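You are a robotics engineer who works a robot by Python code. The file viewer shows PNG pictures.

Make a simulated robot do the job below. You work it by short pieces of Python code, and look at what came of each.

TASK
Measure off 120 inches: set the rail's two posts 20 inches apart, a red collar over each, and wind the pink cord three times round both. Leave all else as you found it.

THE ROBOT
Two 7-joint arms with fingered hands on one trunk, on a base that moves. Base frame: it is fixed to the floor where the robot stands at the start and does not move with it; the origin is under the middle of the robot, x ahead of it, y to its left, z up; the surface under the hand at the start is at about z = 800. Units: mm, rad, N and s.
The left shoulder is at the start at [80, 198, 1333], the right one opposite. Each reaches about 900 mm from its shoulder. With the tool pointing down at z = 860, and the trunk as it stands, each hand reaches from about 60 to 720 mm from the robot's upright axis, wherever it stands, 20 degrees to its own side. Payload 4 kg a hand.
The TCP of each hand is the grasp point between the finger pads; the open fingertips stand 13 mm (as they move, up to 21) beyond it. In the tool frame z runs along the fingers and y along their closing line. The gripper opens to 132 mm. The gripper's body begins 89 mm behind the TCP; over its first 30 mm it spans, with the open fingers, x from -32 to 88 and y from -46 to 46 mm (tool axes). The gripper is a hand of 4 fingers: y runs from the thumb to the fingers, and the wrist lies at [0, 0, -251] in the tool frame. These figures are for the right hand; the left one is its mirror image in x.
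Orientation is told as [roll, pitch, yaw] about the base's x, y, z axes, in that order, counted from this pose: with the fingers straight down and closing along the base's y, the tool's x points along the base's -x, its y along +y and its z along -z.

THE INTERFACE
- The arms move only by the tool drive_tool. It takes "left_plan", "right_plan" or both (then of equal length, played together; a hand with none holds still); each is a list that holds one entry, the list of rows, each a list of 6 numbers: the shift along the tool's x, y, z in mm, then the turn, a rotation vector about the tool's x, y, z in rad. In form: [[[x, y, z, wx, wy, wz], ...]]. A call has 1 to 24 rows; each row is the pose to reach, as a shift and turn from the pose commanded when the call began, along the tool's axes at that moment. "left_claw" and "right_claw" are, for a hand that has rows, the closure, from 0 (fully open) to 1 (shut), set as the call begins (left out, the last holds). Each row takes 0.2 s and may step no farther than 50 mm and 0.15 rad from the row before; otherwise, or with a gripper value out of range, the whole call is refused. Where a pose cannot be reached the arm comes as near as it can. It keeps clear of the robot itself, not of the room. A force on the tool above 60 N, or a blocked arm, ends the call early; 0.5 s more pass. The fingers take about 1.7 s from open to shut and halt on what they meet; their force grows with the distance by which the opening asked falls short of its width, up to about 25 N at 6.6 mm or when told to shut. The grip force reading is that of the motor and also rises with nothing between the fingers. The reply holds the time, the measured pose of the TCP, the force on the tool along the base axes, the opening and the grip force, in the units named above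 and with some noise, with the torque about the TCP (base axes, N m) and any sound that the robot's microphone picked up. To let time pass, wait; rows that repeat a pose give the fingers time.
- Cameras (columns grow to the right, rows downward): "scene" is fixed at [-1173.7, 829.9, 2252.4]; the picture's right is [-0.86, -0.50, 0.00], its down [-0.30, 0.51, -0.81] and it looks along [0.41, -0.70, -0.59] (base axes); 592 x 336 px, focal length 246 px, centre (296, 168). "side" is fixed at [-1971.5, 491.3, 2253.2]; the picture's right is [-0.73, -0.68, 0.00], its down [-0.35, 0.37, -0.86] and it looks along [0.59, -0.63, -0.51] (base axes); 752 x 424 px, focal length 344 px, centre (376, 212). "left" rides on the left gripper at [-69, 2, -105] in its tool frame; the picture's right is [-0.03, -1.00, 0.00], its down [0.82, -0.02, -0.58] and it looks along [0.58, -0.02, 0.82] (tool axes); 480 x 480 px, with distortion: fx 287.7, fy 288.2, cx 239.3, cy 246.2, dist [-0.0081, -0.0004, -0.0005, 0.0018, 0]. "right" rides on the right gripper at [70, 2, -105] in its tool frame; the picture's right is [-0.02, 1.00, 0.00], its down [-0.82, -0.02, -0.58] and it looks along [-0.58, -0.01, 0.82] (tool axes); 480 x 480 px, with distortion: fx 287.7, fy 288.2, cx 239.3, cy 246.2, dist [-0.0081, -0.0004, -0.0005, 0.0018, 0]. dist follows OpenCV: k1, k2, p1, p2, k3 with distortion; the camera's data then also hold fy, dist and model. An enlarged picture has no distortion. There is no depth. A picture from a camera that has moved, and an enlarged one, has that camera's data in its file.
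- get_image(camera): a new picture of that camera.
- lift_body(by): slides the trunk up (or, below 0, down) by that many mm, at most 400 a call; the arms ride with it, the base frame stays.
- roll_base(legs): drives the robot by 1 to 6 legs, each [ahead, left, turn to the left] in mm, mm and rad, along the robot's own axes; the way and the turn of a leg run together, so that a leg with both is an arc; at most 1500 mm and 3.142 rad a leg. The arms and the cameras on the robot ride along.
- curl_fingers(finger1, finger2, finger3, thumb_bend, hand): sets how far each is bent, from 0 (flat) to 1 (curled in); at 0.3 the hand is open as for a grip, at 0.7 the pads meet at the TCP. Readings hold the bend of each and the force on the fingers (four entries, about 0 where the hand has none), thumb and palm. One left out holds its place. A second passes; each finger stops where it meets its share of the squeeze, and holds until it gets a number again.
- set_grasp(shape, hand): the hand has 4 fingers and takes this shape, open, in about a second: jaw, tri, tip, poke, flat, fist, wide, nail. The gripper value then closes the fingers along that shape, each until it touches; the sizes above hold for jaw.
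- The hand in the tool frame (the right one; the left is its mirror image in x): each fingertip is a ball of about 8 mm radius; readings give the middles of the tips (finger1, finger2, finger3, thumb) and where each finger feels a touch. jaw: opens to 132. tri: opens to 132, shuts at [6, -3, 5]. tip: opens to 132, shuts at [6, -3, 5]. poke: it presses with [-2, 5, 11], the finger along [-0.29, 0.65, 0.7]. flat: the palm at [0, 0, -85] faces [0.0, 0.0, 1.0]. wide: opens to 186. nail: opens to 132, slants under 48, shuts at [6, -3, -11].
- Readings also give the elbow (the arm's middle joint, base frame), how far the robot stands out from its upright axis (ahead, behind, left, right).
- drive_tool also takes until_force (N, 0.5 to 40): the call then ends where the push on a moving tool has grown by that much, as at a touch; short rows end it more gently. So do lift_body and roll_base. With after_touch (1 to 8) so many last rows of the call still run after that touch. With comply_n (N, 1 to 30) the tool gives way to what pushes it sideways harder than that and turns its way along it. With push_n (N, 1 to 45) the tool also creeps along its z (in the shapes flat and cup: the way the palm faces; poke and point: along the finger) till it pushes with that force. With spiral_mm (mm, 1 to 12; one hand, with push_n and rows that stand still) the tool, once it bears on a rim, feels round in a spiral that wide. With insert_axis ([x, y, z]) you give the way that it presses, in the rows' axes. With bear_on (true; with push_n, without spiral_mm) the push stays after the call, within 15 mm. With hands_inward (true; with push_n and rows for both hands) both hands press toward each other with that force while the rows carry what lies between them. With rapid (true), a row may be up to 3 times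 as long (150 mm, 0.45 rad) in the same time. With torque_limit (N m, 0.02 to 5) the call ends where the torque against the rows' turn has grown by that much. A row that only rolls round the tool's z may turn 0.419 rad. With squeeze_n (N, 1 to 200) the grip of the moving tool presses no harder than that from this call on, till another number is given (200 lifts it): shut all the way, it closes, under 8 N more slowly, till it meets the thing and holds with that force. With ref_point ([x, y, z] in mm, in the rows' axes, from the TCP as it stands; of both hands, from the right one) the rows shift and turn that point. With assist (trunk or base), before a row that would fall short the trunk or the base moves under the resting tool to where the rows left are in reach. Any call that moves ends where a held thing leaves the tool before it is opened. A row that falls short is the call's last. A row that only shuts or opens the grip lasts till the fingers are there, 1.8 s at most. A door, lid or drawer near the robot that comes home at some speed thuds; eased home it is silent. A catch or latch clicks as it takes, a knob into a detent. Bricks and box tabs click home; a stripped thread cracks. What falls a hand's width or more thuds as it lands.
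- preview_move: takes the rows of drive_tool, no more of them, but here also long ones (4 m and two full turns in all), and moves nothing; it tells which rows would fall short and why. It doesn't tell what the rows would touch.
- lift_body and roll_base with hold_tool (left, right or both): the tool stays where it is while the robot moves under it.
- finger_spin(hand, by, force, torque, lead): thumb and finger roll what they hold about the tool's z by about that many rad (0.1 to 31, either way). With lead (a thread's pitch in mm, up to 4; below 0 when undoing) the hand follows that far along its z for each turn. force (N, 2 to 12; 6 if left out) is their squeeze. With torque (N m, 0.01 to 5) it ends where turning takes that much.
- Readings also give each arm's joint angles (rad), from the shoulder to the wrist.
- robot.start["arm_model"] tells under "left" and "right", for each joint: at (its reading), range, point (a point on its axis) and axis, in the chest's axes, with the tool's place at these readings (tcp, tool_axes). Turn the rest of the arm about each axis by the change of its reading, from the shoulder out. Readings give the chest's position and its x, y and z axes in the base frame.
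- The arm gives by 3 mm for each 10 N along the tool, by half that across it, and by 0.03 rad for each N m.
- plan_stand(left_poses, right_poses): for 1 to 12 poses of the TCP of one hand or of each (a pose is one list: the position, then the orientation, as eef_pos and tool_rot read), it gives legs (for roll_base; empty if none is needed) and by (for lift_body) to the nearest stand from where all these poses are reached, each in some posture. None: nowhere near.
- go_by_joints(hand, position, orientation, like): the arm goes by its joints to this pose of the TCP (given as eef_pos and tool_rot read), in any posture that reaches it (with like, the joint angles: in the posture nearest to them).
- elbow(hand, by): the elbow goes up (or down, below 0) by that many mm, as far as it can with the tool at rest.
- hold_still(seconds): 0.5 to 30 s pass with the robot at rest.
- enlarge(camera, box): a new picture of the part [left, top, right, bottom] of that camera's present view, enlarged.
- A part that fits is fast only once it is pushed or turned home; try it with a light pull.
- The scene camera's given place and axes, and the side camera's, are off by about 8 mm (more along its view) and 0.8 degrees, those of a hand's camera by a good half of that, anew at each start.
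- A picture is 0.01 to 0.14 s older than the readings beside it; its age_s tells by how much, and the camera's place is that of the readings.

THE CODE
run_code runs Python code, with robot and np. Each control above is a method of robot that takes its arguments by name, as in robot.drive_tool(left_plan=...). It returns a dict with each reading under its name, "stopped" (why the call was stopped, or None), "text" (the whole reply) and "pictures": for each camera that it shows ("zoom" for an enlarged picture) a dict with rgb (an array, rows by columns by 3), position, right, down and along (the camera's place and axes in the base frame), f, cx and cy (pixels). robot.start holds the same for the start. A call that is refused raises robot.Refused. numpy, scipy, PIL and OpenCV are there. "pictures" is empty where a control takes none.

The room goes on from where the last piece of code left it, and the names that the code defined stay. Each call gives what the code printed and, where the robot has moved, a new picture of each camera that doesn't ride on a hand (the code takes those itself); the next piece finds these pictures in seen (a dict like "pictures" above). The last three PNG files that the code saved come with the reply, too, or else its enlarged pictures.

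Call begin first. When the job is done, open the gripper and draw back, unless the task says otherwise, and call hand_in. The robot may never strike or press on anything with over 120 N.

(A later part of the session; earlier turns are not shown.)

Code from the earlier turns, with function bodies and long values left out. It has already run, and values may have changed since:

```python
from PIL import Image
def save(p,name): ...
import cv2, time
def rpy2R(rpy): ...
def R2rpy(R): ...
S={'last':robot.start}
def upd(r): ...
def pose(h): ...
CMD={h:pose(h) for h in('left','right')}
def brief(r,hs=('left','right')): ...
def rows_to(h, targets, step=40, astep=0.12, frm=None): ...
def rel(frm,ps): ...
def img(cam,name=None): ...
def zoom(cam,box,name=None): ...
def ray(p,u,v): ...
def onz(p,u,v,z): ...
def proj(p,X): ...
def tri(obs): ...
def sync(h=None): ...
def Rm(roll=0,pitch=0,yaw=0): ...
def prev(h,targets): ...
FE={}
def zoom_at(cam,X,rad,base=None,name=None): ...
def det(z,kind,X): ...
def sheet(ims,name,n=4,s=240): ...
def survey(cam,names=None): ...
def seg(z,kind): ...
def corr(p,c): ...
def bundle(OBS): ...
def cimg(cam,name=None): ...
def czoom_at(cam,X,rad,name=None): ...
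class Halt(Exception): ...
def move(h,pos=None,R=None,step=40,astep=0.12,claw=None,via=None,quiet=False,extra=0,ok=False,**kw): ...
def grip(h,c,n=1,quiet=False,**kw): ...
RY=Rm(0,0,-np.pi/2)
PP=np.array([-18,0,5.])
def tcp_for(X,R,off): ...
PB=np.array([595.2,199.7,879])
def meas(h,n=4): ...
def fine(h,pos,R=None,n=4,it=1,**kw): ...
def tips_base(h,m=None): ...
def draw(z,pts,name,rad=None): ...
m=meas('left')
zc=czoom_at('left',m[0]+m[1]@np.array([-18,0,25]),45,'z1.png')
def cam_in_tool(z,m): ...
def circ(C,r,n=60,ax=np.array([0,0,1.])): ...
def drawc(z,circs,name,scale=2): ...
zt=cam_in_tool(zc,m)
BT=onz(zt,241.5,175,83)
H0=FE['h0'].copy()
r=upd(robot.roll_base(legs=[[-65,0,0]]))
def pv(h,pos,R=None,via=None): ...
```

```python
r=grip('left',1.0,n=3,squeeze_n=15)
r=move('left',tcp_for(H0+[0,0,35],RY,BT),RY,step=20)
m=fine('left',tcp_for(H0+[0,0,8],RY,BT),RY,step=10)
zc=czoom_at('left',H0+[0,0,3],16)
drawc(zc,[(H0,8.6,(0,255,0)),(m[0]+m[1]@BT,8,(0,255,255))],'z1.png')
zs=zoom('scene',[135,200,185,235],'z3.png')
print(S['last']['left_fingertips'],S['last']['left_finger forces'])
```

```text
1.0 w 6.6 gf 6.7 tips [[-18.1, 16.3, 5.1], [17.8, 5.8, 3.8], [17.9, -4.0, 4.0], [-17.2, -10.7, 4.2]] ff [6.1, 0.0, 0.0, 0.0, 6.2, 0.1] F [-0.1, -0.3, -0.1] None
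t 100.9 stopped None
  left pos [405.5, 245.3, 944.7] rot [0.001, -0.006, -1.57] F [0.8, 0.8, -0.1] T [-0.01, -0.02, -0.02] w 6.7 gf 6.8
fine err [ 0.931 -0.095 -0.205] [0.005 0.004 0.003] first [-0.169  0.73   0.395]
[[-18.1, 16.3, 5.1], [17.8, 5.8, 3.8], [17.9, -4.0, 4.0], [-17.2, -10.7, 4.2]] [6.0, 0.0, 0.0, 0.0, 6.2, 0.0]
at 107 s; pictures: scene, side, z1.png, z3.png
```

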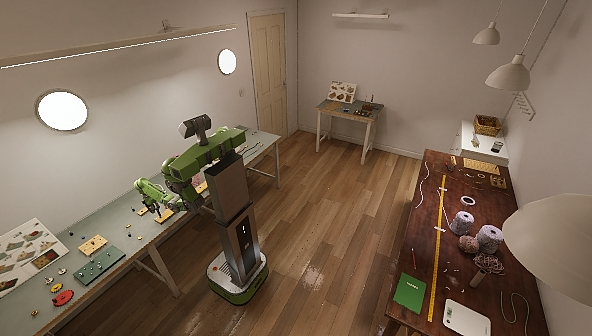

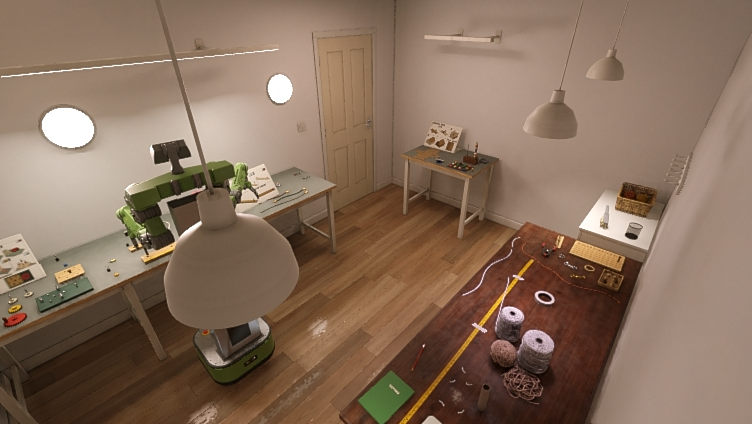

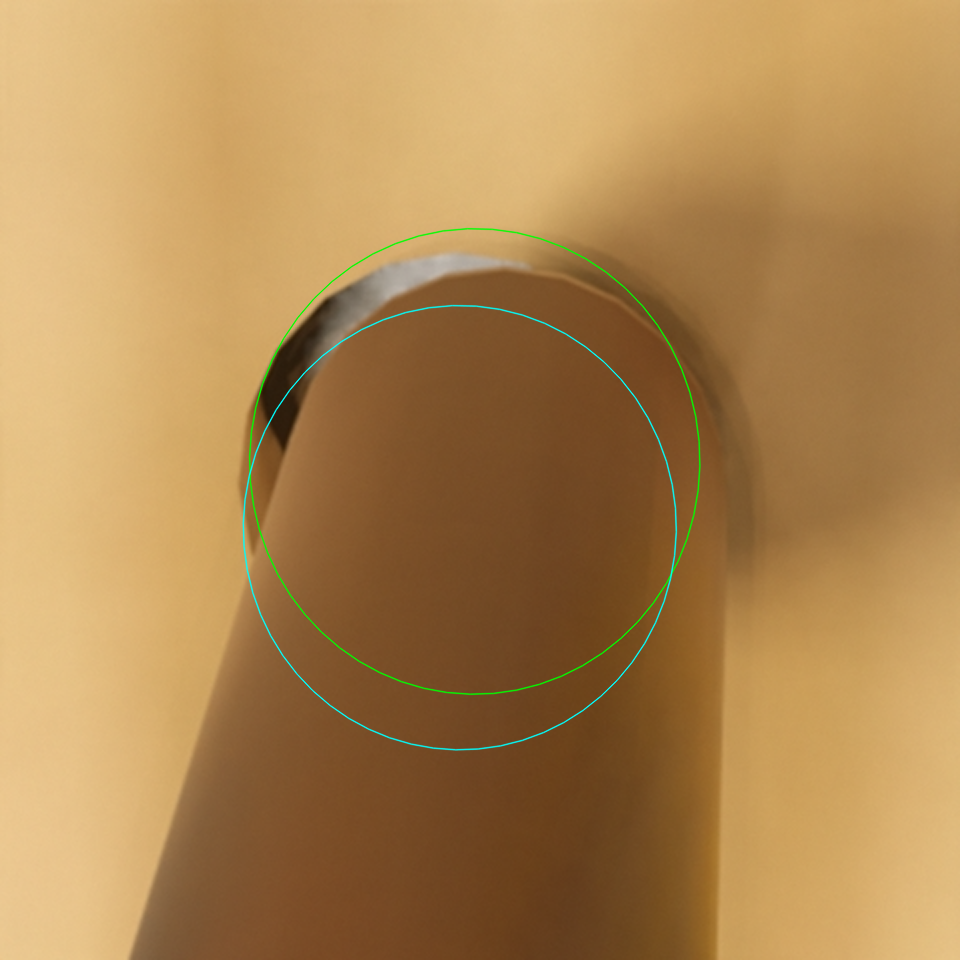

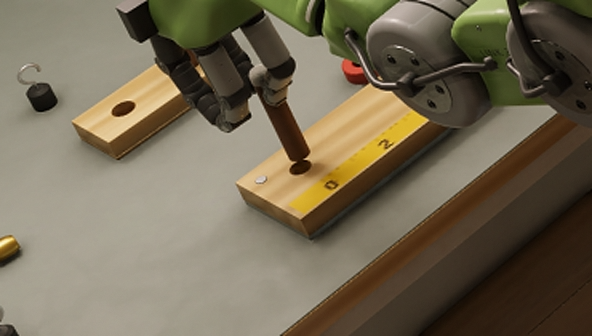

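```python
m=meas('left')
zc=czoom_at('left',m[0]+m[1]@np.array([-18,0,25]),36)
zt=cam_in_tool(zc,m)
a=cv2.resize(zc['rgb'],None,fx=2,fy=2,interpolation=cv2.INTER_CUBIC); Image.fromarray(a).save('z1.png')
print(zt['position'],zt['f'],S['last']['left_touch'],S['last']['left_fingertips'])
```

```text
[ -67.268    1.621 -103.59 ] 773.6 [[-20.3, 9.2, 5.2], None, None, [-19.8, -5.6, 4.0]] [[-17.6, 14.7, 5.0], [17.8, 5.8, 3.8], [17.9, -4.0, 4.0], [-17.8, -11.8, 5.3]]
at 109 s; pictures: scene, side, z1.png
```

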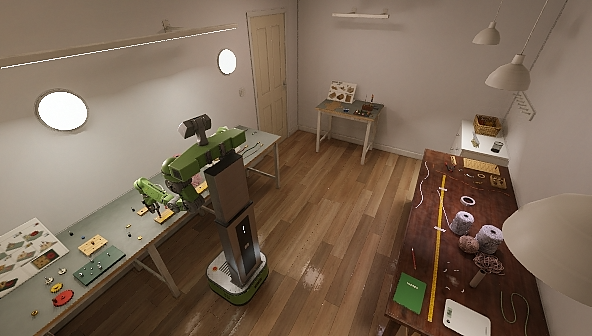

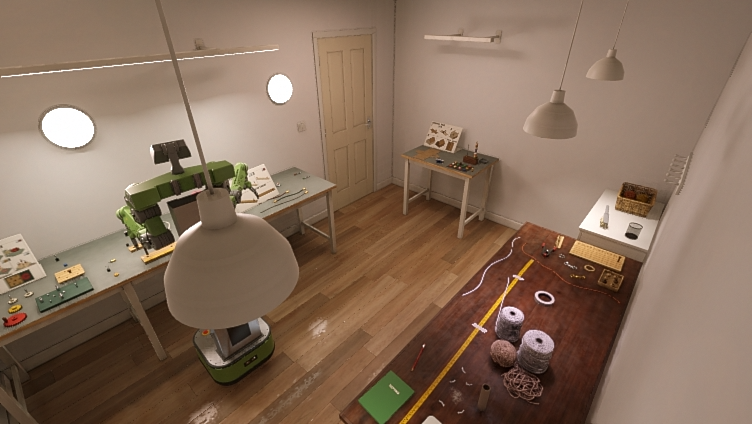

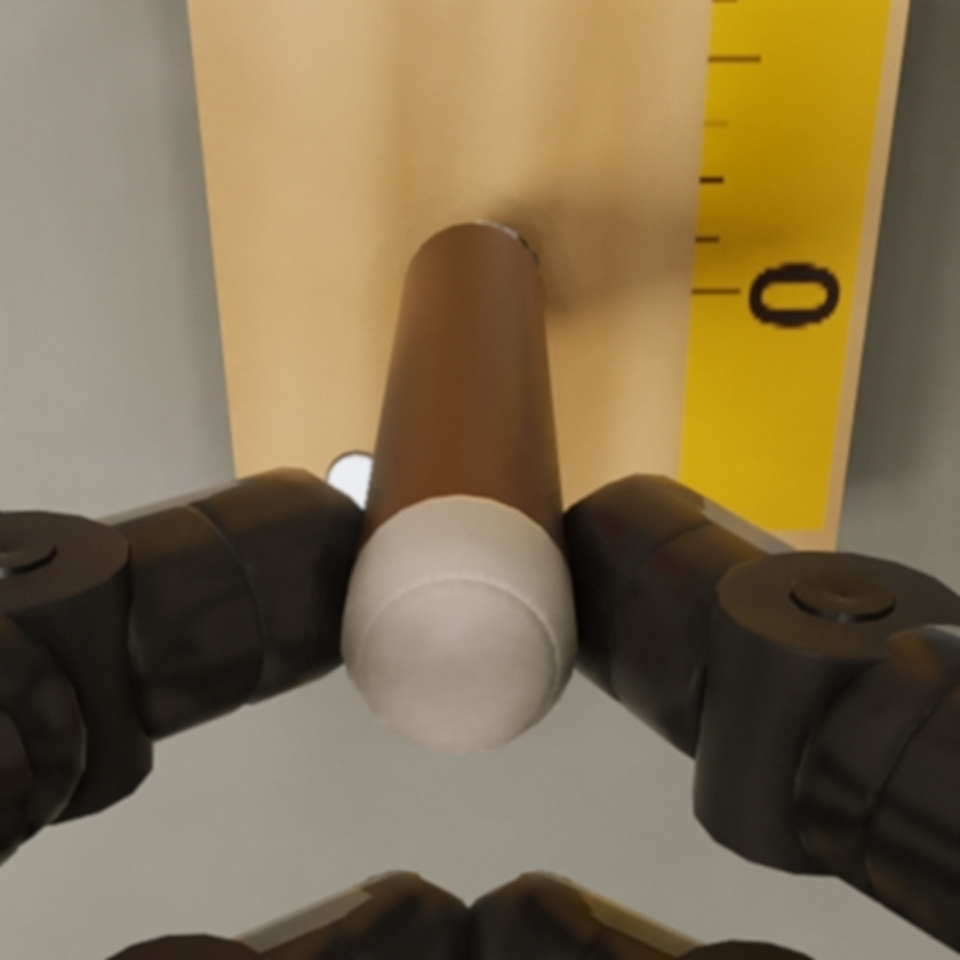

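```python
print(onz(zt,472/2,288/2,83),onz(zt,461/2,635/2,-5))
ims=[]
for i in range(8):
    r=upd(robot.hold_still(seconds=0.7)); z=zoom('left',[211,92,261,142]); ims.append(z['rgb'])
    print(r['left_eef_pos'],r['left_fingertips'][0],r['left_fingertips'][3],r['left_grasp_force'])
sheet(ims,'s.png')
```

```text
[-18.91    0.526  83.   ] [-18.122   1.487  -5.   ]
[405.2, 244.3, 917.5] [-17.6, 14.7, 5.0] [-17.8, -11.8, 5.3] 6.8
[405.2, 244.3, 917.5] [-17.6, 14.7, 5.0] [-17.8, -11.8, 5.3] 6.8
[405.2, 244.3, 917.5] [-17.6, 14.7, 5.0] [-17.8, -11.8, 5.3] 7.0
[405.2, 244.3, 917.5] [-17.6, 14.7, 5.0] [-17.8, -11.8, 5.3] 6.9
[405.2, 244.3, 917.5] [-17.6, 14.7, 5.0] [-17.8, -11.8, 5.3] 7.2
[405.2, 244.3, 917.5] [-17.6, 14.7, 5.0] [-17.8, -11.8, 5.3] 7.0
[405.2, 244.3, 917.5] [-17.6, 14.7, 5.0] [-17.8, -11.8, 5.3] 6.2
[405.2, 244.3, 917.5] [-17.6, 14.7, 5.0] [-17.8, -11.8, 5.3] 7.0
at 115 s; pictures: scene, side, s.png
```

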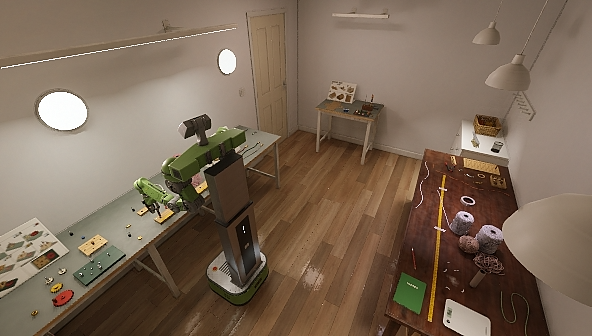

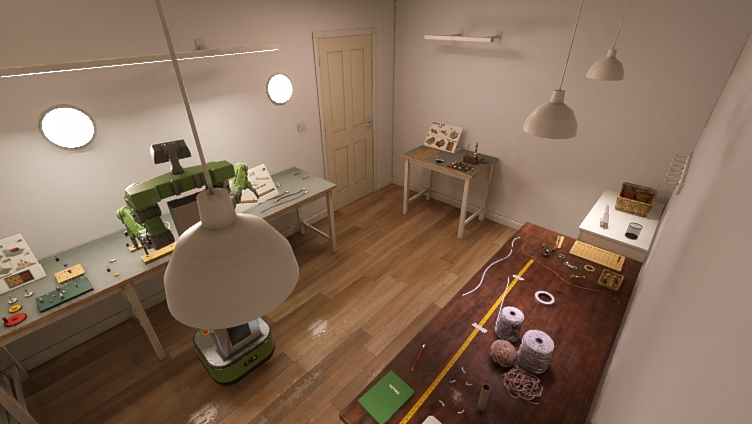

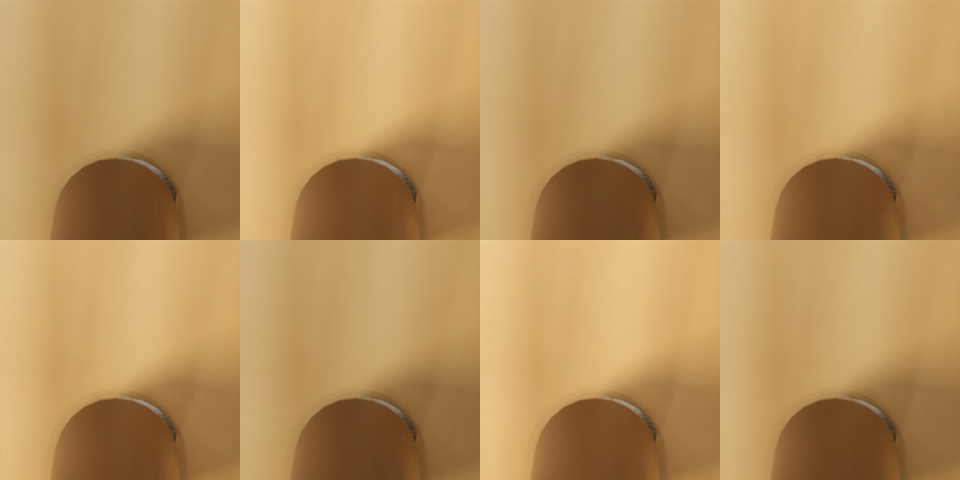

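```python
r=move('left',CMD['left'][0]+[-0.7,2.2,-5],extra=2)
z=zoom('left',[211,112,261,162]); Image.fromarray(cv2.resize(z['rgb'],None,fx=1.5,fy=1.5)).save('z1.png')
zs=zoom('scene',[148,206,172,224],'z3.png')
zs=zoom('side',[135,248,161,266],'z2.png')
```

```text
t 115.5 stopped None
  left pos [403.8, 245.3, 911.6] rot [-0.005, 0.005, -1.568] F [0.5, 0.5, -0.3] T [-0.02, -0.02, -0.02] w 6.1 gf 7.4
at 116 s; pictures: scene, side, z1.png, z3.png, z2.png
```

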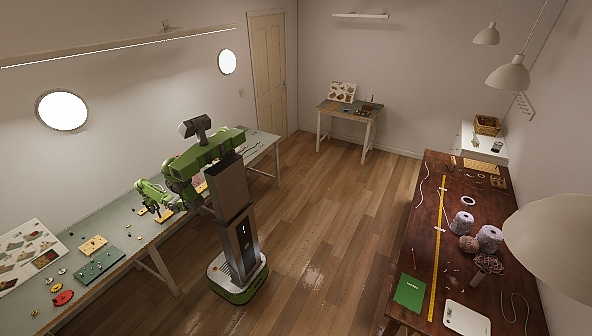

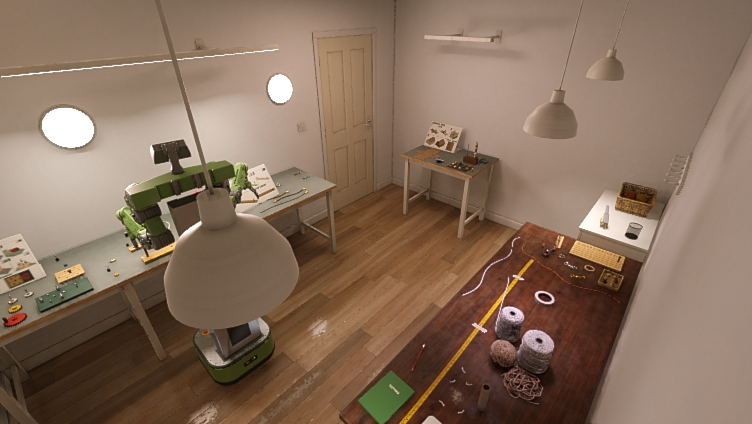

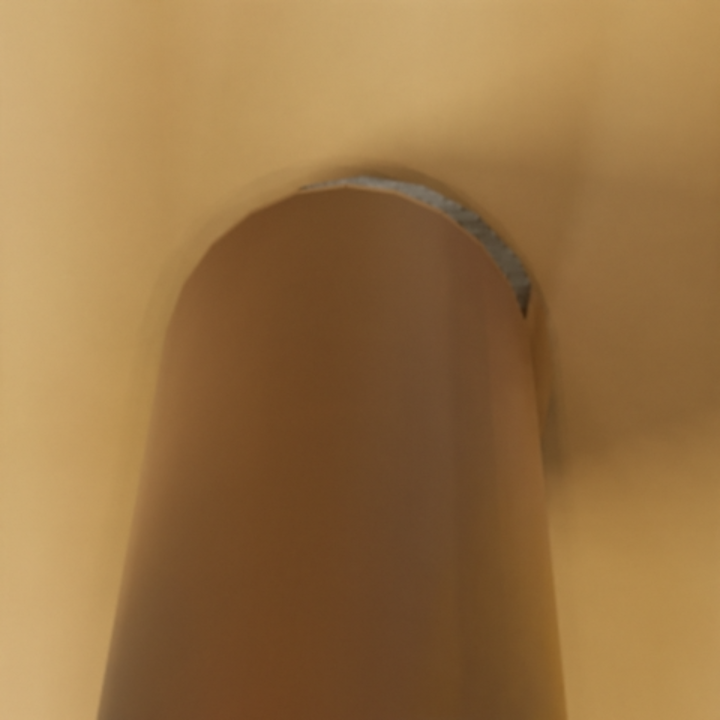

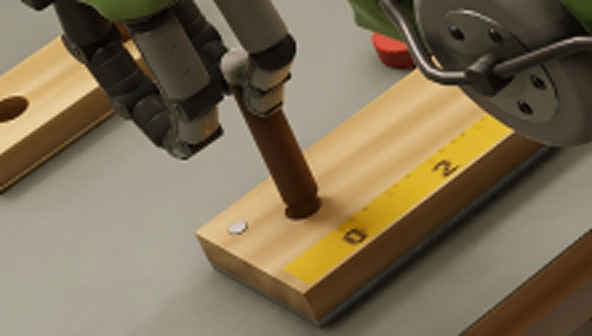

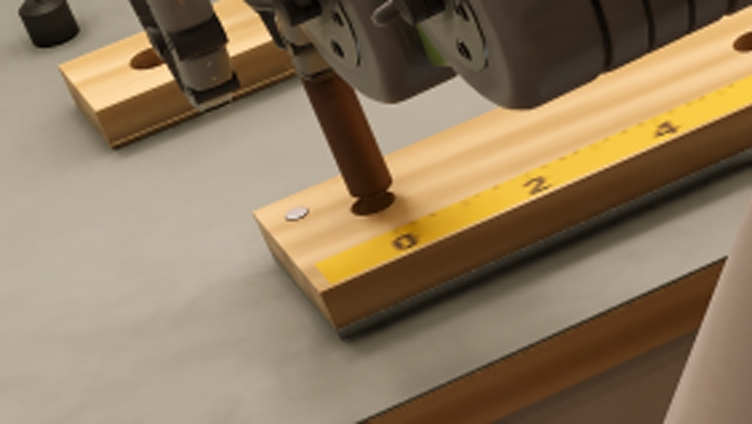

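```python
r=move('left',CMD['left'][0]+[-0.7,1.8,-3],extra=1)
z1=zoom('left',[211,112,261,162])
r=move('left',CMD['left'][0]+[0,0,-12],step=1.5,until_force=2.5,ok=True); print(r['left_fingertips'],r['left_finger forces'])
z2=zoom('left',[211,112,261,162]); sheet([z1['rgb'],z2['rgb']],'z1.png',2,480)
zs=zoom('scene',[148,206,172,224],'z3.png')
```

```text
t 116.4 stopped None
  left pos [403.3, 248.7, 909.7] rot [-0.004, 0.005, -1.568] F [0.2, -0.1, -1.0] T [0.0, 0.0, 0.02] w 6.1 gf 6.4
t 118.3 stopped None
  left pos [403.2, 247.2, 898.8] rot [-0.005, 0.005, -1.568] F [0.5, -0.2, 0.4] T [-0.03, -0.04, 0.03] w 6.2 gf 6.4
[[-18.1, 14.6, 5.5], [17.8, 5.8, 3.8], [17.9, -4.0, 4.0], [-18.1, -10.6, 5.0]] [5.9, 0.0, 0.1, 0.0, 5.6, 0.0]
at 118 s; pictures: scene, side, z1.png, z3.png
```

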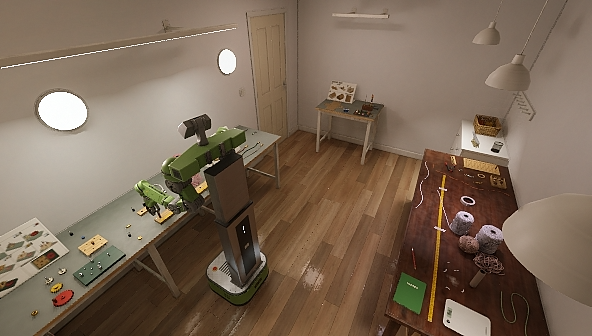

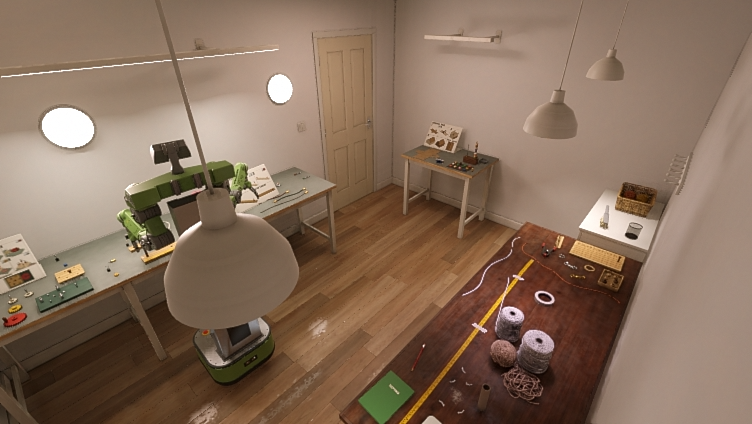

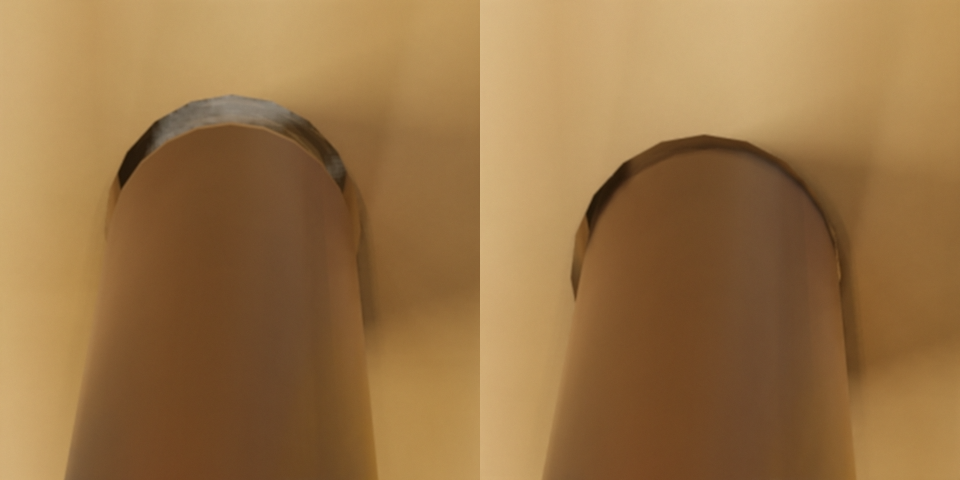

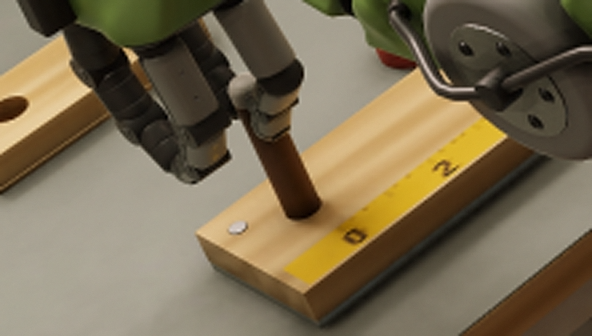

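```python
r=move('left',CMD['left'][0]+[0.3,-0.3,-24],step=1.5,until_force=4,ok=True); print(r['left_fingertips'],r['left_finger forces'])
r=upd(robot.hold_still(seconds=0.6)); print(r['left_mean force'])
zc=czoom_at('left',CMD['left'][0]+CMD['left'][1]@np.array([-18,0,25]),36,'z1.png')
zs=zoom('scene',[148,206,172,224],'z3.png')
```

```text
STOP stopped in row 11 (left hand): the force on the tool changed by as much as was asked; the commanded pose now lies on the row's line, as far along as the tool got
t 121.1 stopped stopped in row 11 (left hand): the force on the tool changed by as much as was asked; the commanded pose now lies on the row's line, as far along as the tool got
  left pos [402.7, 247.3, 886.4] rot [-0.004, 0.005, -1.568] F [0.5, -0.1, 1.3] T [0.03, -0.01, 0.0] w 6.7 gf 10.4
[[-17.7, 14.7, 5.3], [17.8, 5.8, 3.8], [17.9, -4.0, 4.0], [-18.1, -10.6, 5.0]] [10.1, 0.0, 0.0, 0.0, 10.1, 0.0]
[-0.07, 0.08, 1.81]
at 122 s; pictures: scene, side, z1.png, z3.png
```

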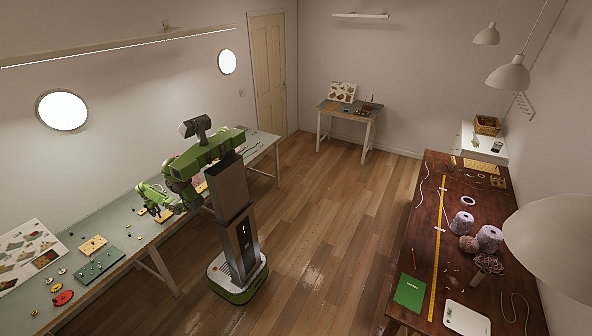

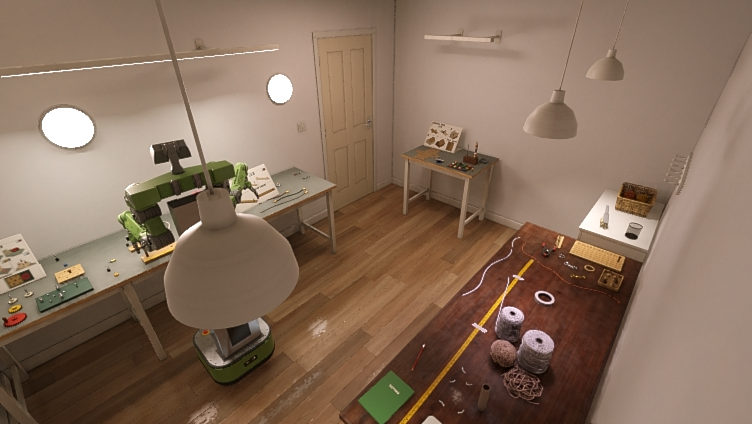

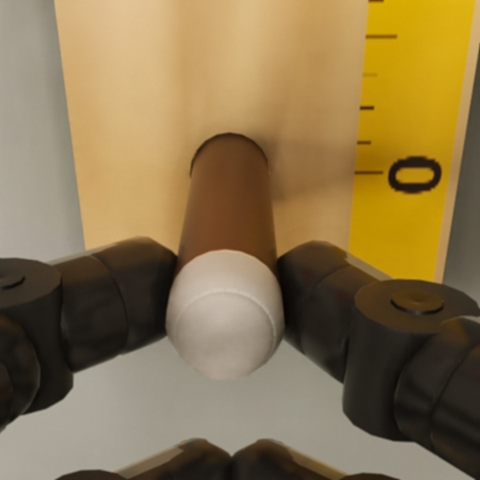

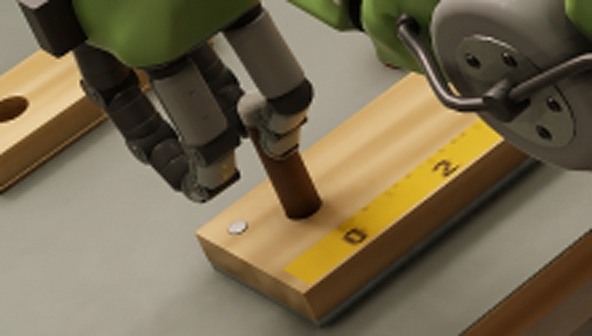

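```python
r=move('left',CMD['left'][0]+[0,0,-5],step=0.7,until_force=6,ok=True)
r=move('left',CMD['left'][0]+[0,0,1.5],quiet=True)
r=grip('left',0.7,n=4)
r=move('left',CMD['left'][0]+[0,0,55],step=15)
z=czoom_at('left',H0+[0,0,40],45,'z1.png')
assert pv('left',tcp_for(PB,RY,PP),RY,via=[(tcp_for(PB+[0,0,45],RY,PP),RY)])
r=move('left',tcp_for(PB+[0,0,45],RY,PP),RY,step=30)
r=move('left',tcp_for(PB+[0,0,25],RY,PP),RY,step=10,extra=2)
zc=czoom_at('left',PB,42)
draw(zc,list(tips_base('left'))+[FE['_capB']],'z2.png',8)
```

```text
t 123.5 stopped None
  left pos [404.7, 248.0, 883.8] rot [0.0, 0.001, -1.569] F [-0.9, 0.1, 7.2] T [-0.09, -0.02, 0.02] w 7.1 gf 15.1
0.7 w 38.9 gf 0.0 tips [[-18.3, 28.0, 5.6], [17.9, 26.6, 5.5], [18.4, -27.8, 4.9], [-18.0, -26.9, 4.6]] ff [0.0, 0.0, 0.0, 0.0, 0.0, 0.0] F [0.1, -0.1, -0.6] None
t 128.1 stopped None
  left pos [403.4, 248.0, 938.1] rot [-0.002, 0.001, -1.569] F [0.8, 1.2, -0.1] T [0.05, 0.0, -0.02] w 38.9 gf 0.0
preview: every row is in reach
t 130.0 stopped None
  left pos [596.0, 216.4, 929.3] rot [-0.004, -0.001, -1.573] F [0.5, 0.0, -0.2] T [-0.04, 0.01, 0.04] w 39.4 gf 0.1
t 130.9 stopped None
  left pos [595.2, 216.4, 909.3] rot [0.002, 0.001, -1.575] F [0.4, 0.7, -0.4] T [-0.02, 0.01, 0.0] w 39.4 gf 0.1
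at 131 s; pictures: scene, side, z1.png, z2.png
```

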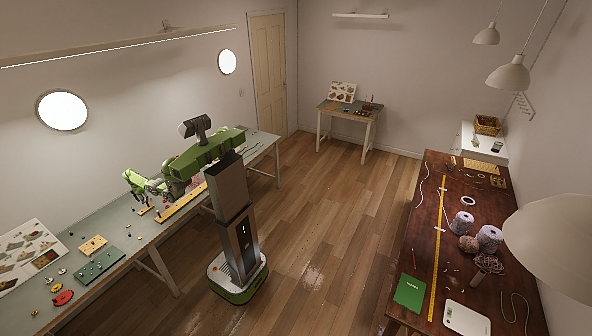

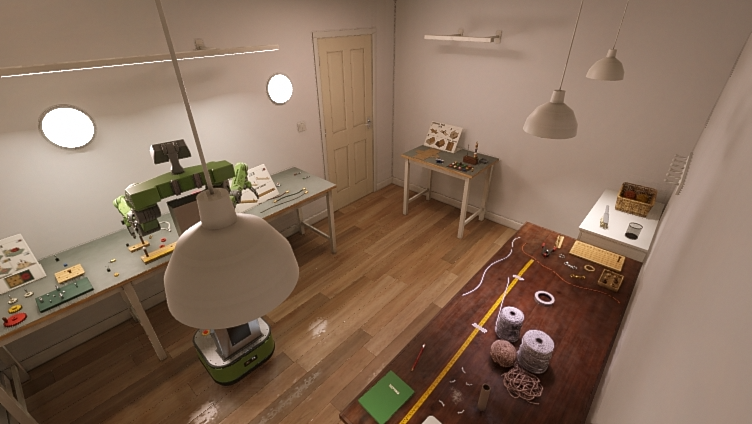

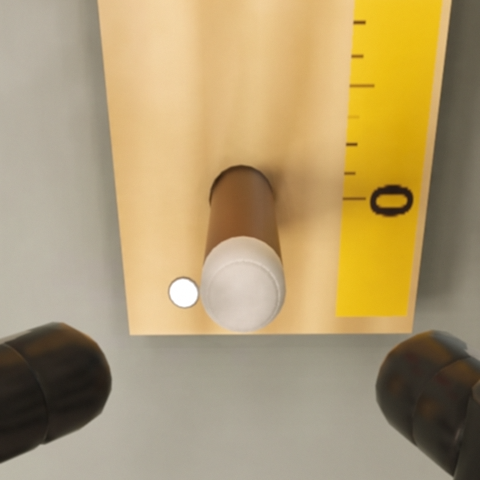

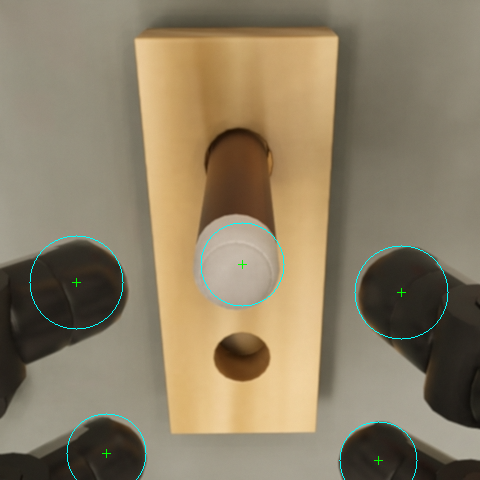

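```python
r=move('left',tcp_for(PB+[0.8,0.5,0],RY,PP),RY,step=8,extra=1)
r=grip('left',1.0,squeeze_n=12); r=grip('left',1.0,n=4); print(r['left_touch'])
assert r['left_finger forces'][0]>3
r=move('left',CMD['left'][0]+[0,0,24],step=4)
r=move('left',CMD['left'][0]+[0,0,46],step=10,extra=2)
H20=FE['h20'].copy(); H20[2]=826.5
BT=np.array([-18,0.5,83.])
assert pv('left',tcp_for(H20+[0,0,45],RY,BT),RY,via=[(np.array([500,60,955.]),RY)])
r=move('left',tcp_for(H20+[0,0,45],RY,BT),RY,via=[(np.array([500,60,955.]),RY)],step=25)
print(r['left_joint angles'],r['left_finger forces'],r['left_fingertips'])
pc=cimg('left','l.png')
```

```text
t 132.0 stopped None
  left pos [597.3, 216.9, 884.8] rot [0.0, 0.001, -1.575] F [0.3, 0.4, 0.4] T [-0.02, -0.02, -0.03] w 39.4 gf 0.0
1.0 w 6.4 gf 6.6 tips [[-18.7, 15.3, 6.2], [18.0, 5.6, 6.2], [18.0, -7.7, 6.1], [-17.8, -15.0, 5.9]] ff [0.3, 0.1, 0.0, 0.1, 0.3, 0.1] F [-0.1, -0.6, 0.1] None
1.0 w 6.6 gf 12.0 tips [[-18.6, 12.9, 5.2], [18.2, 4.4, 3.3], [18.0, -6.0, 3.7], [-18.4, -13.4, 5.0]] ff [11.3, 0.1, 0.1, 0.0, 11.6, 0.0] F [-0.3, -0.6, -0.6] None
[[-18.0, 8.2, 5.1], None, None, [-19.0, -6.9, 5.0]]
t 136.4 stopped None
  left pos [595.0, 216.9, 907.8] rot [0.002, 0.001, -1.575] F [-0.6, 0.2, -0.8] T [-0.01, 0.0, 0.01] w 6.6 gf 12.4
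t 138.0 stopped None
  left pos [596.1, 216.8, 953.9] rot [0.002, 0.001, -1.575] F [0.7, 0.3, -1.3] T [0.03, 0.02, 0.02] w 6.6 gf 11.8
preview: every row is in reach
t 143.6 stopped None
  left pos [415.5, -262.4, 955.2] rot [0.002, 0.001, -1.575] F [-0.1, 0.1, 0.6] T [0.01, -0.01, 0.04] w 6.8 gf 11.6
[-0.855, 0.874, 0.599, 0.129, 0.634, -1.948, 1.487] [11.6, 0.0, 0.0, 0.0, 11.5, 0.1] [[-18.6, 12.9, 5.2], [18.2, 4.4, 3.3], [18.0, -6.0, 3.7], [-19.3, -12.3, 5.1]]
at 144 s; pictures: scene, side, l.png
```

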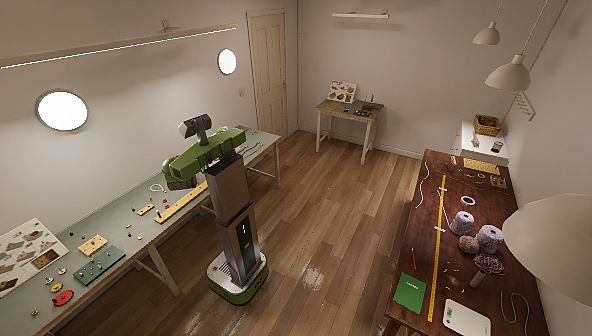

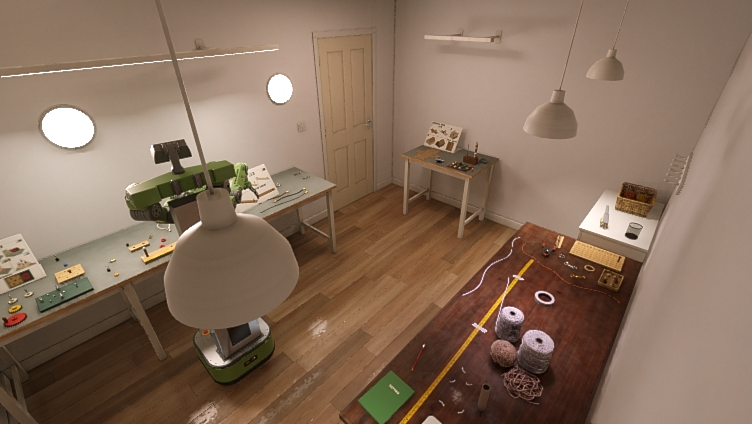

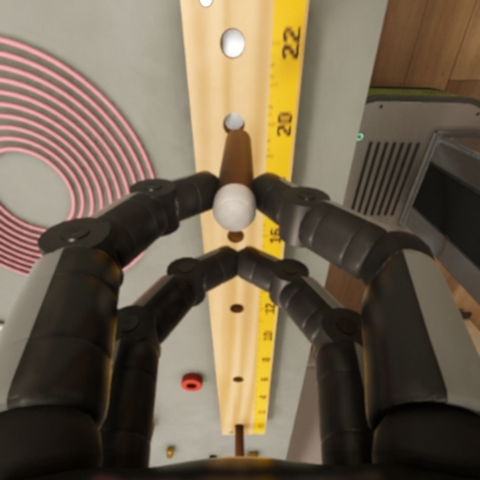

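```python
assert pv('left',tcp_for(H20+[0,0,-27],RY,BT),RY)
r=move('left',tcp_for(H20+[0,0,12],RY,BT),RY,step=8,extra=2)
z1=zoom('left',[211,112,261,162])
r=move('left',tcp_for(H20+[0,0,3],RY,BT),RY,step=3,extra=2)
z2=zoom('left',[211,112,261,162]); sheet([z1['rgb'],z2['rgb']],'z1.png',2,480)
m=pose('left'); zc=czoom_at('left',m[0]+m[1]@np.array([-18,0,25]),36,'z2.png'); zt=cam_in_tool(zc,m)
```

```text
preview: every row is in reach
t 145.1 stopped None
  left pos [416.0, -261.6, 923.0] rot [0.002, 0.001, -1.575] F [-0.5, -0.6, -0.9] T [-0.02, -0.01, -0.02] w 6.8 gf 12.3
t 146.4 stopped None
  left pos [415.8, -262.5, 913.8] rot [0.002, 0.001, -1.575] F [0.2, -0.1, -0.1] T [0.0, -0.01, -0.01] w 6.8 gf 12.4
at 146 s; pictures: scene, side, z1.png, z2.png
```

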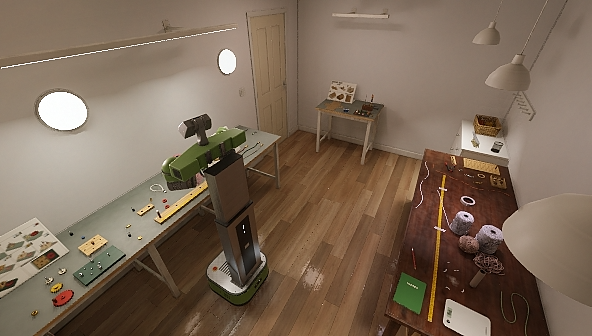

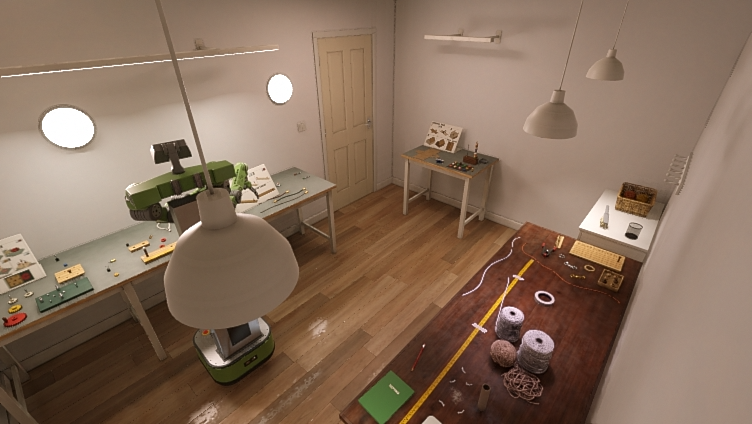

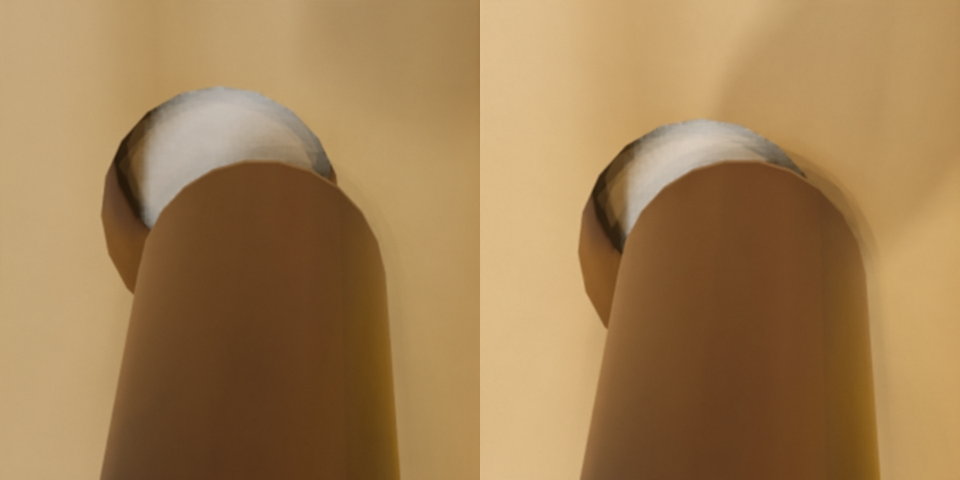

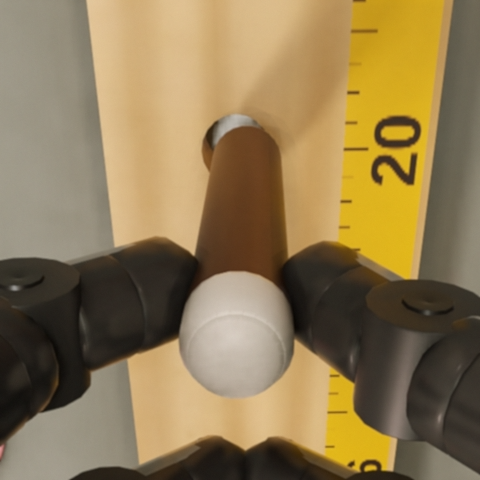

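```python
r=move('left',CMD['left'][0]+[2.3,0,-2.5],extra=2)
z1=zoom('left',[211,112,261,162])
r=move('left',CMD['left'][0]+[0,0,-12],step=1.5,until_force=2.5,ok=True); print(r['left_fingertips'],r['left_finger forces'])
z2=zoom('left',[211,112,261,162]); sheet([z1['rgb'],z2['rgb']],'z1.png',2,480)
```

```text
t 147.7 stopped None
  left pos [419.0, -261.0, 910.8] rot [0.002, 0.001, -1.575] F [-0.6, 0.3, -0.5] T [-0.01, -0.03, -0.03] w 6.8 gf 12.9
t 149.6 stopped None
  left pos [416.9, -261.9, 898.3] rot [0.002, 0.001, -1.575] F [-0.6, 0.1, -0.8] T [-0.01, 0.01, -0.03] w 6.8 gf 12.0
[[-18.6, 12.9, 5.2], [18.2, 4.4, 3.3], [18.0, -6.0, 3.7], [-18.8, -13.3, 5.1]] [10.9, 0.0, 0.0, 0.1, 10.9, 0.1]
at 150 s; pictures: scene, side, z1.png
```

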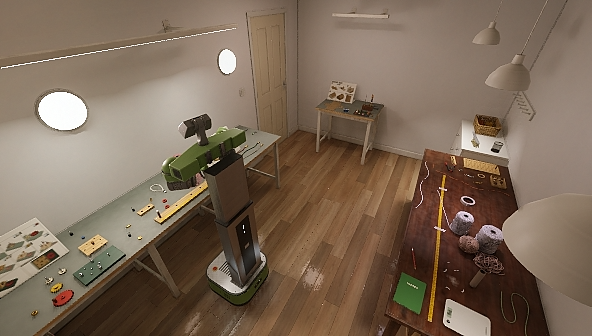

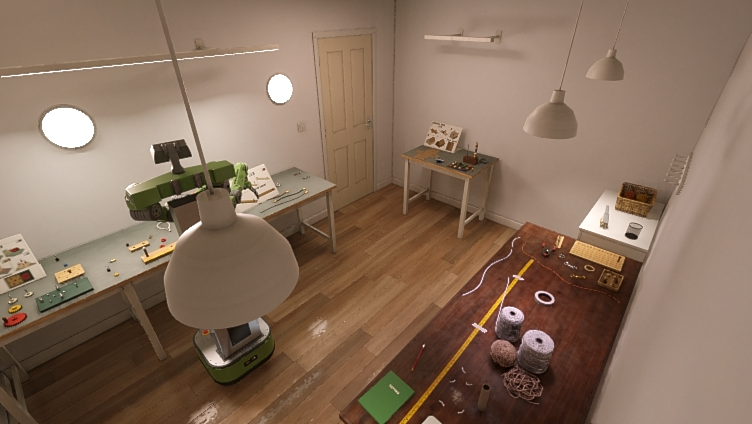

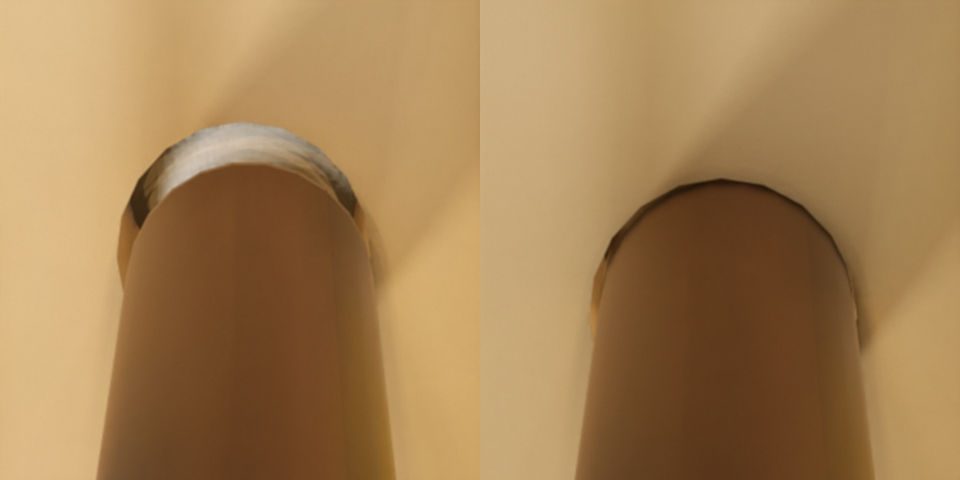

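```python
r=move('left',CMD['left'][0]+[0,0,-20],step=1.2,until_force=6,ok=True); print(r['left_finger forces'])
assert r['left_eef_pos'][2]<888
r=move('left',CMD['left'][0]+[0,0,1.0],quiet=True)
r=grip('left',0.7,n=4)
r=move('left',CMD['left'][0]+[0,0,55],step=15)
z=czoom_at('left',H20+[0,0,40],45,'z1.png')
r=upd(robot.set_grasp(shape='jaw',hand='left'))
C1=FE['c1'].copy();C2=FE['c2'].copy()
assert pv('left',C1+[0,0,5],RY,via=[(np.array([480,-50,945.]),RY),(C1+[0,0,120],RY)])
r=move('left',C1+[0,0,110],RY,via=[(np.array([480,-50,945.]),RY)],step=35,claw=0.62)
print(r['left_fingertips'])
pc=cimg('left','l.png')
```

```text
STOP stopped in row 15 (left hand): the force on the tool changed by as much as was asked; the commanded pose now lies on the row's line, as far along as the tool got
t 153.2 stopped stopped in row 15 (left hand): the force on the tool changed by as much as was asked; the commanded pose now lies on the row's line, as far along as the tool got
  left pos [419.4, -262.2, 884.2] rot [0.002, 0.0, -1.575] F [-0.8, -0.5, 1.3] T [-0.04, 0.0, 0.01] w 6.9 gf 12.1
[11.5, 0.1, 0.0, 0.0, 11.7, 0.1]
0.7 w 39.9 gf 0.1 tips [[-17.8, 27.8, 4.0], [18.0, 28.2, 4.9], [17.8, -27.2, 4.3], [-18.9, -28.0, 5.0]] ff [0.1, 0.1, 0.0, 0.1, 0.1, 0.0] F [-0.1, -0.6, -0.2] None
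t 157.0 stopped None
  left pos [418.2, -261.8, 940.4] rot [0.002, 0.001, -1.575] F [0.8, 1.0, 0.0] T [0.02, 0.0, -0.04] w 39.6 gf 0.0
preview: every row is in reach
t 161.3 stopped None
  left pos [481.1, 118.3, 918.8] rot [0.002, 0.001, -1.575] F [0.1, 0.9, 0.8] T [-0.04, -0.05, -0.01] w 48.9 gf 0.0
[[-18.0, 33.1, 4.5], [17.9, 31.9, 4.1], [17.5, -33.6, 4.8], [-18.4, -33.0, 6.0]]
at 161 s; pictures: scene, side, z1.png, l.png
```

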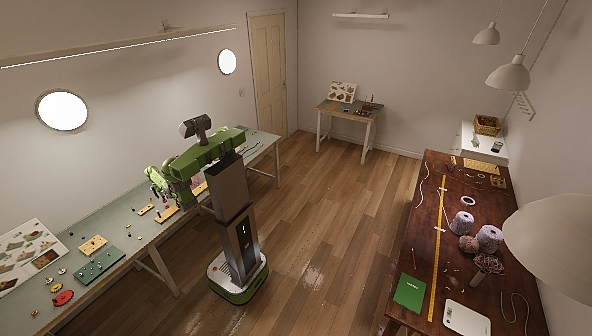

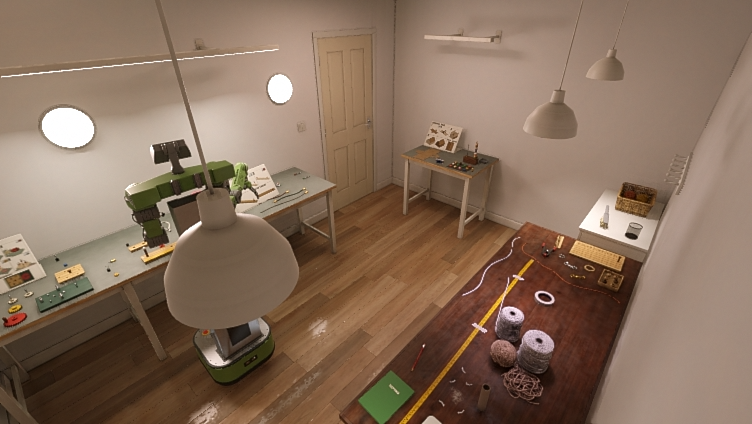

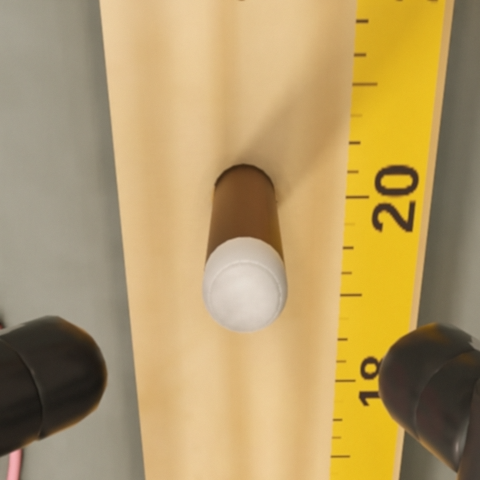

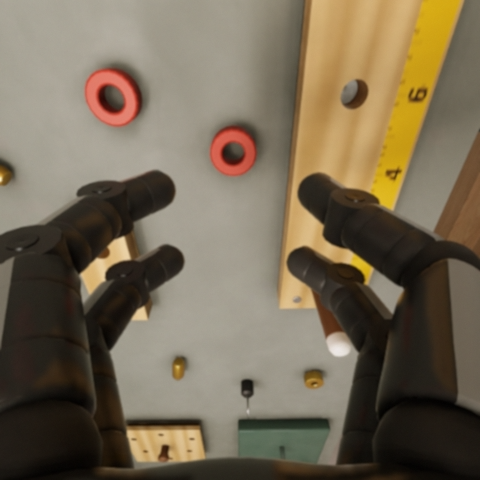

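```python
RZ=Rm(0,0,0)
assert pv('left',C1+[0,0,5],RZ,via=[(C1+[0,0,110],RZ)])
r=move('left',C1+[0,0,110],RZ)
r=move('left',C1+[0,0,22],RZ,step=15,extra=2)
zc=czoom_at('left',C1,45); draw(zc,list(tips_base('left'))+[C1],'z1.png',8)
r=move('left',C1+[0,0,0],RZ,step=1.5,until_force=2,ok=True)
print(tips_base('left'),r['left_finger forces'])
zc=czoom_at('left',C1,45); draw(zc,list(tips_base('left'))+[C1],'z2.png',8)
```

```text
preview: every row is in reach
t 164.5 stopped None
  left pos [480.8, 118.6, 917.6] rot [-0.001, 0.002, -0.003] F [-0.7, -0.3, -0.8] T [-0.02, -0.03, 0.0] w 48.9 gf 0.0
t 166.2 stopped None
  left pos [479.4, 117.1, 830.7] rot [0.001, 0.002, -0.004] F [0.1, -0.4, -0.1] T [0.0, 0.02, 0.0] w 48.9 gf 0.0
STOP stopped in row 12 (left hand): the force on the tool changed by as much as was asked; the commanded pose now lies on the row's line, as far along as the tool got
t 169.2 stopped stopped in row 12 (left hand): the force on the tool changed by as much as was asked; the commanded pose now lies on the row's line, as far along as the tool got
  left pos [480.6, 117.3, 815.0] rot [0.001, 0.002, -0.004] F [-1.0, 0.1, -0.2] T [-0.03, -0.03, 0.03] w 49.0 gf 0.1
[[498.723 150.332 810.497]
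 [462.82  149.275 810.968]
 [462.956  83.775 810.201]
 [498.856  84.233 808.93 ]] [0.0, 0.0, 0.1, 0.1, 0.1, 0.1]
at 169 s; pictures: scene, side, z1.png, z2.png
```

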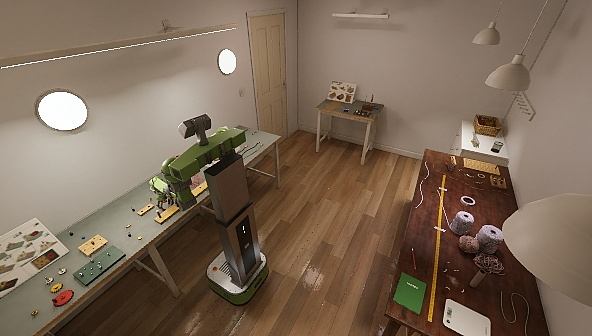

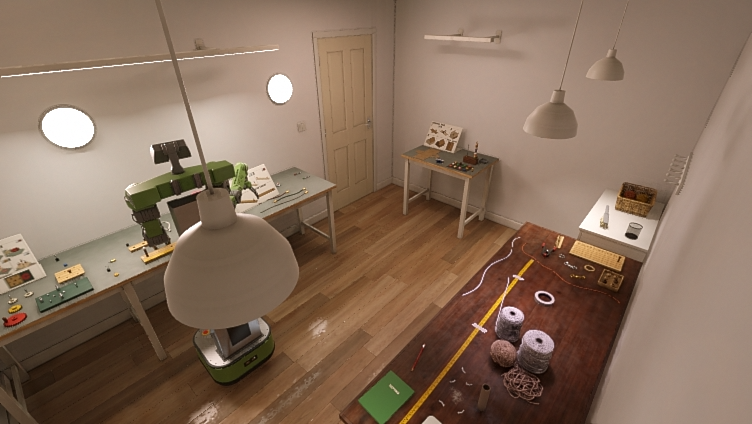

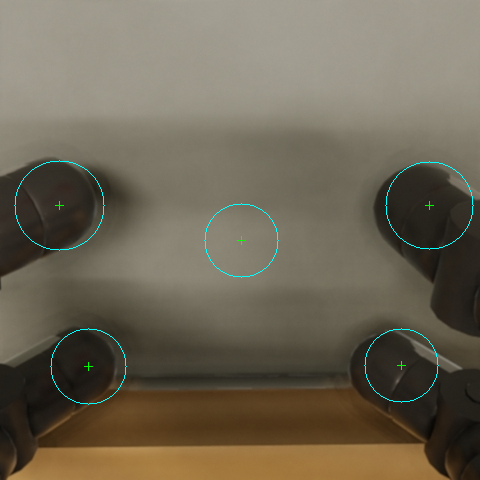

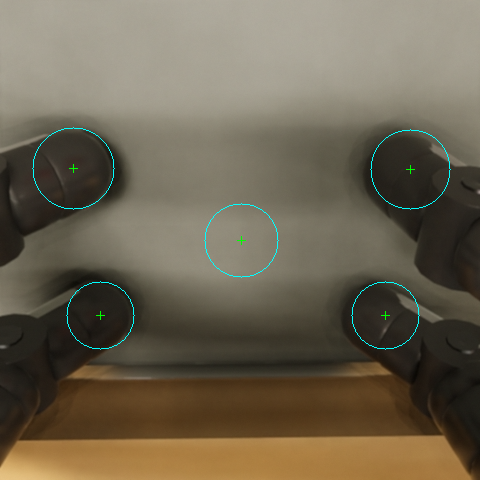

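```python
pa=cimg('left','l0.png'); print(C1,FE['c1'],pa['position'])
r=move('left',C1+[0,0,130],RZ,step=15,extra=2)
pc=cimg('left','l.png')
zs=zoom('side',[120,225,190,270],'z2.png')
```

```text
[481.424 117.39  808.112] [481.424 117.39  808.112] [547.777 119.346 917.746]
t 171.7 stopped None
  left pos [480.6, 118.5, 938.0] rot [0.003, 0.003, 0.005] F [-0.3, 0.3, 0.4] T [-0.01, 0.03, 0.0] w 49.0 gf 0.0
at 172 s; pictures: scene, side, l0.png, l.png, z2.png
```

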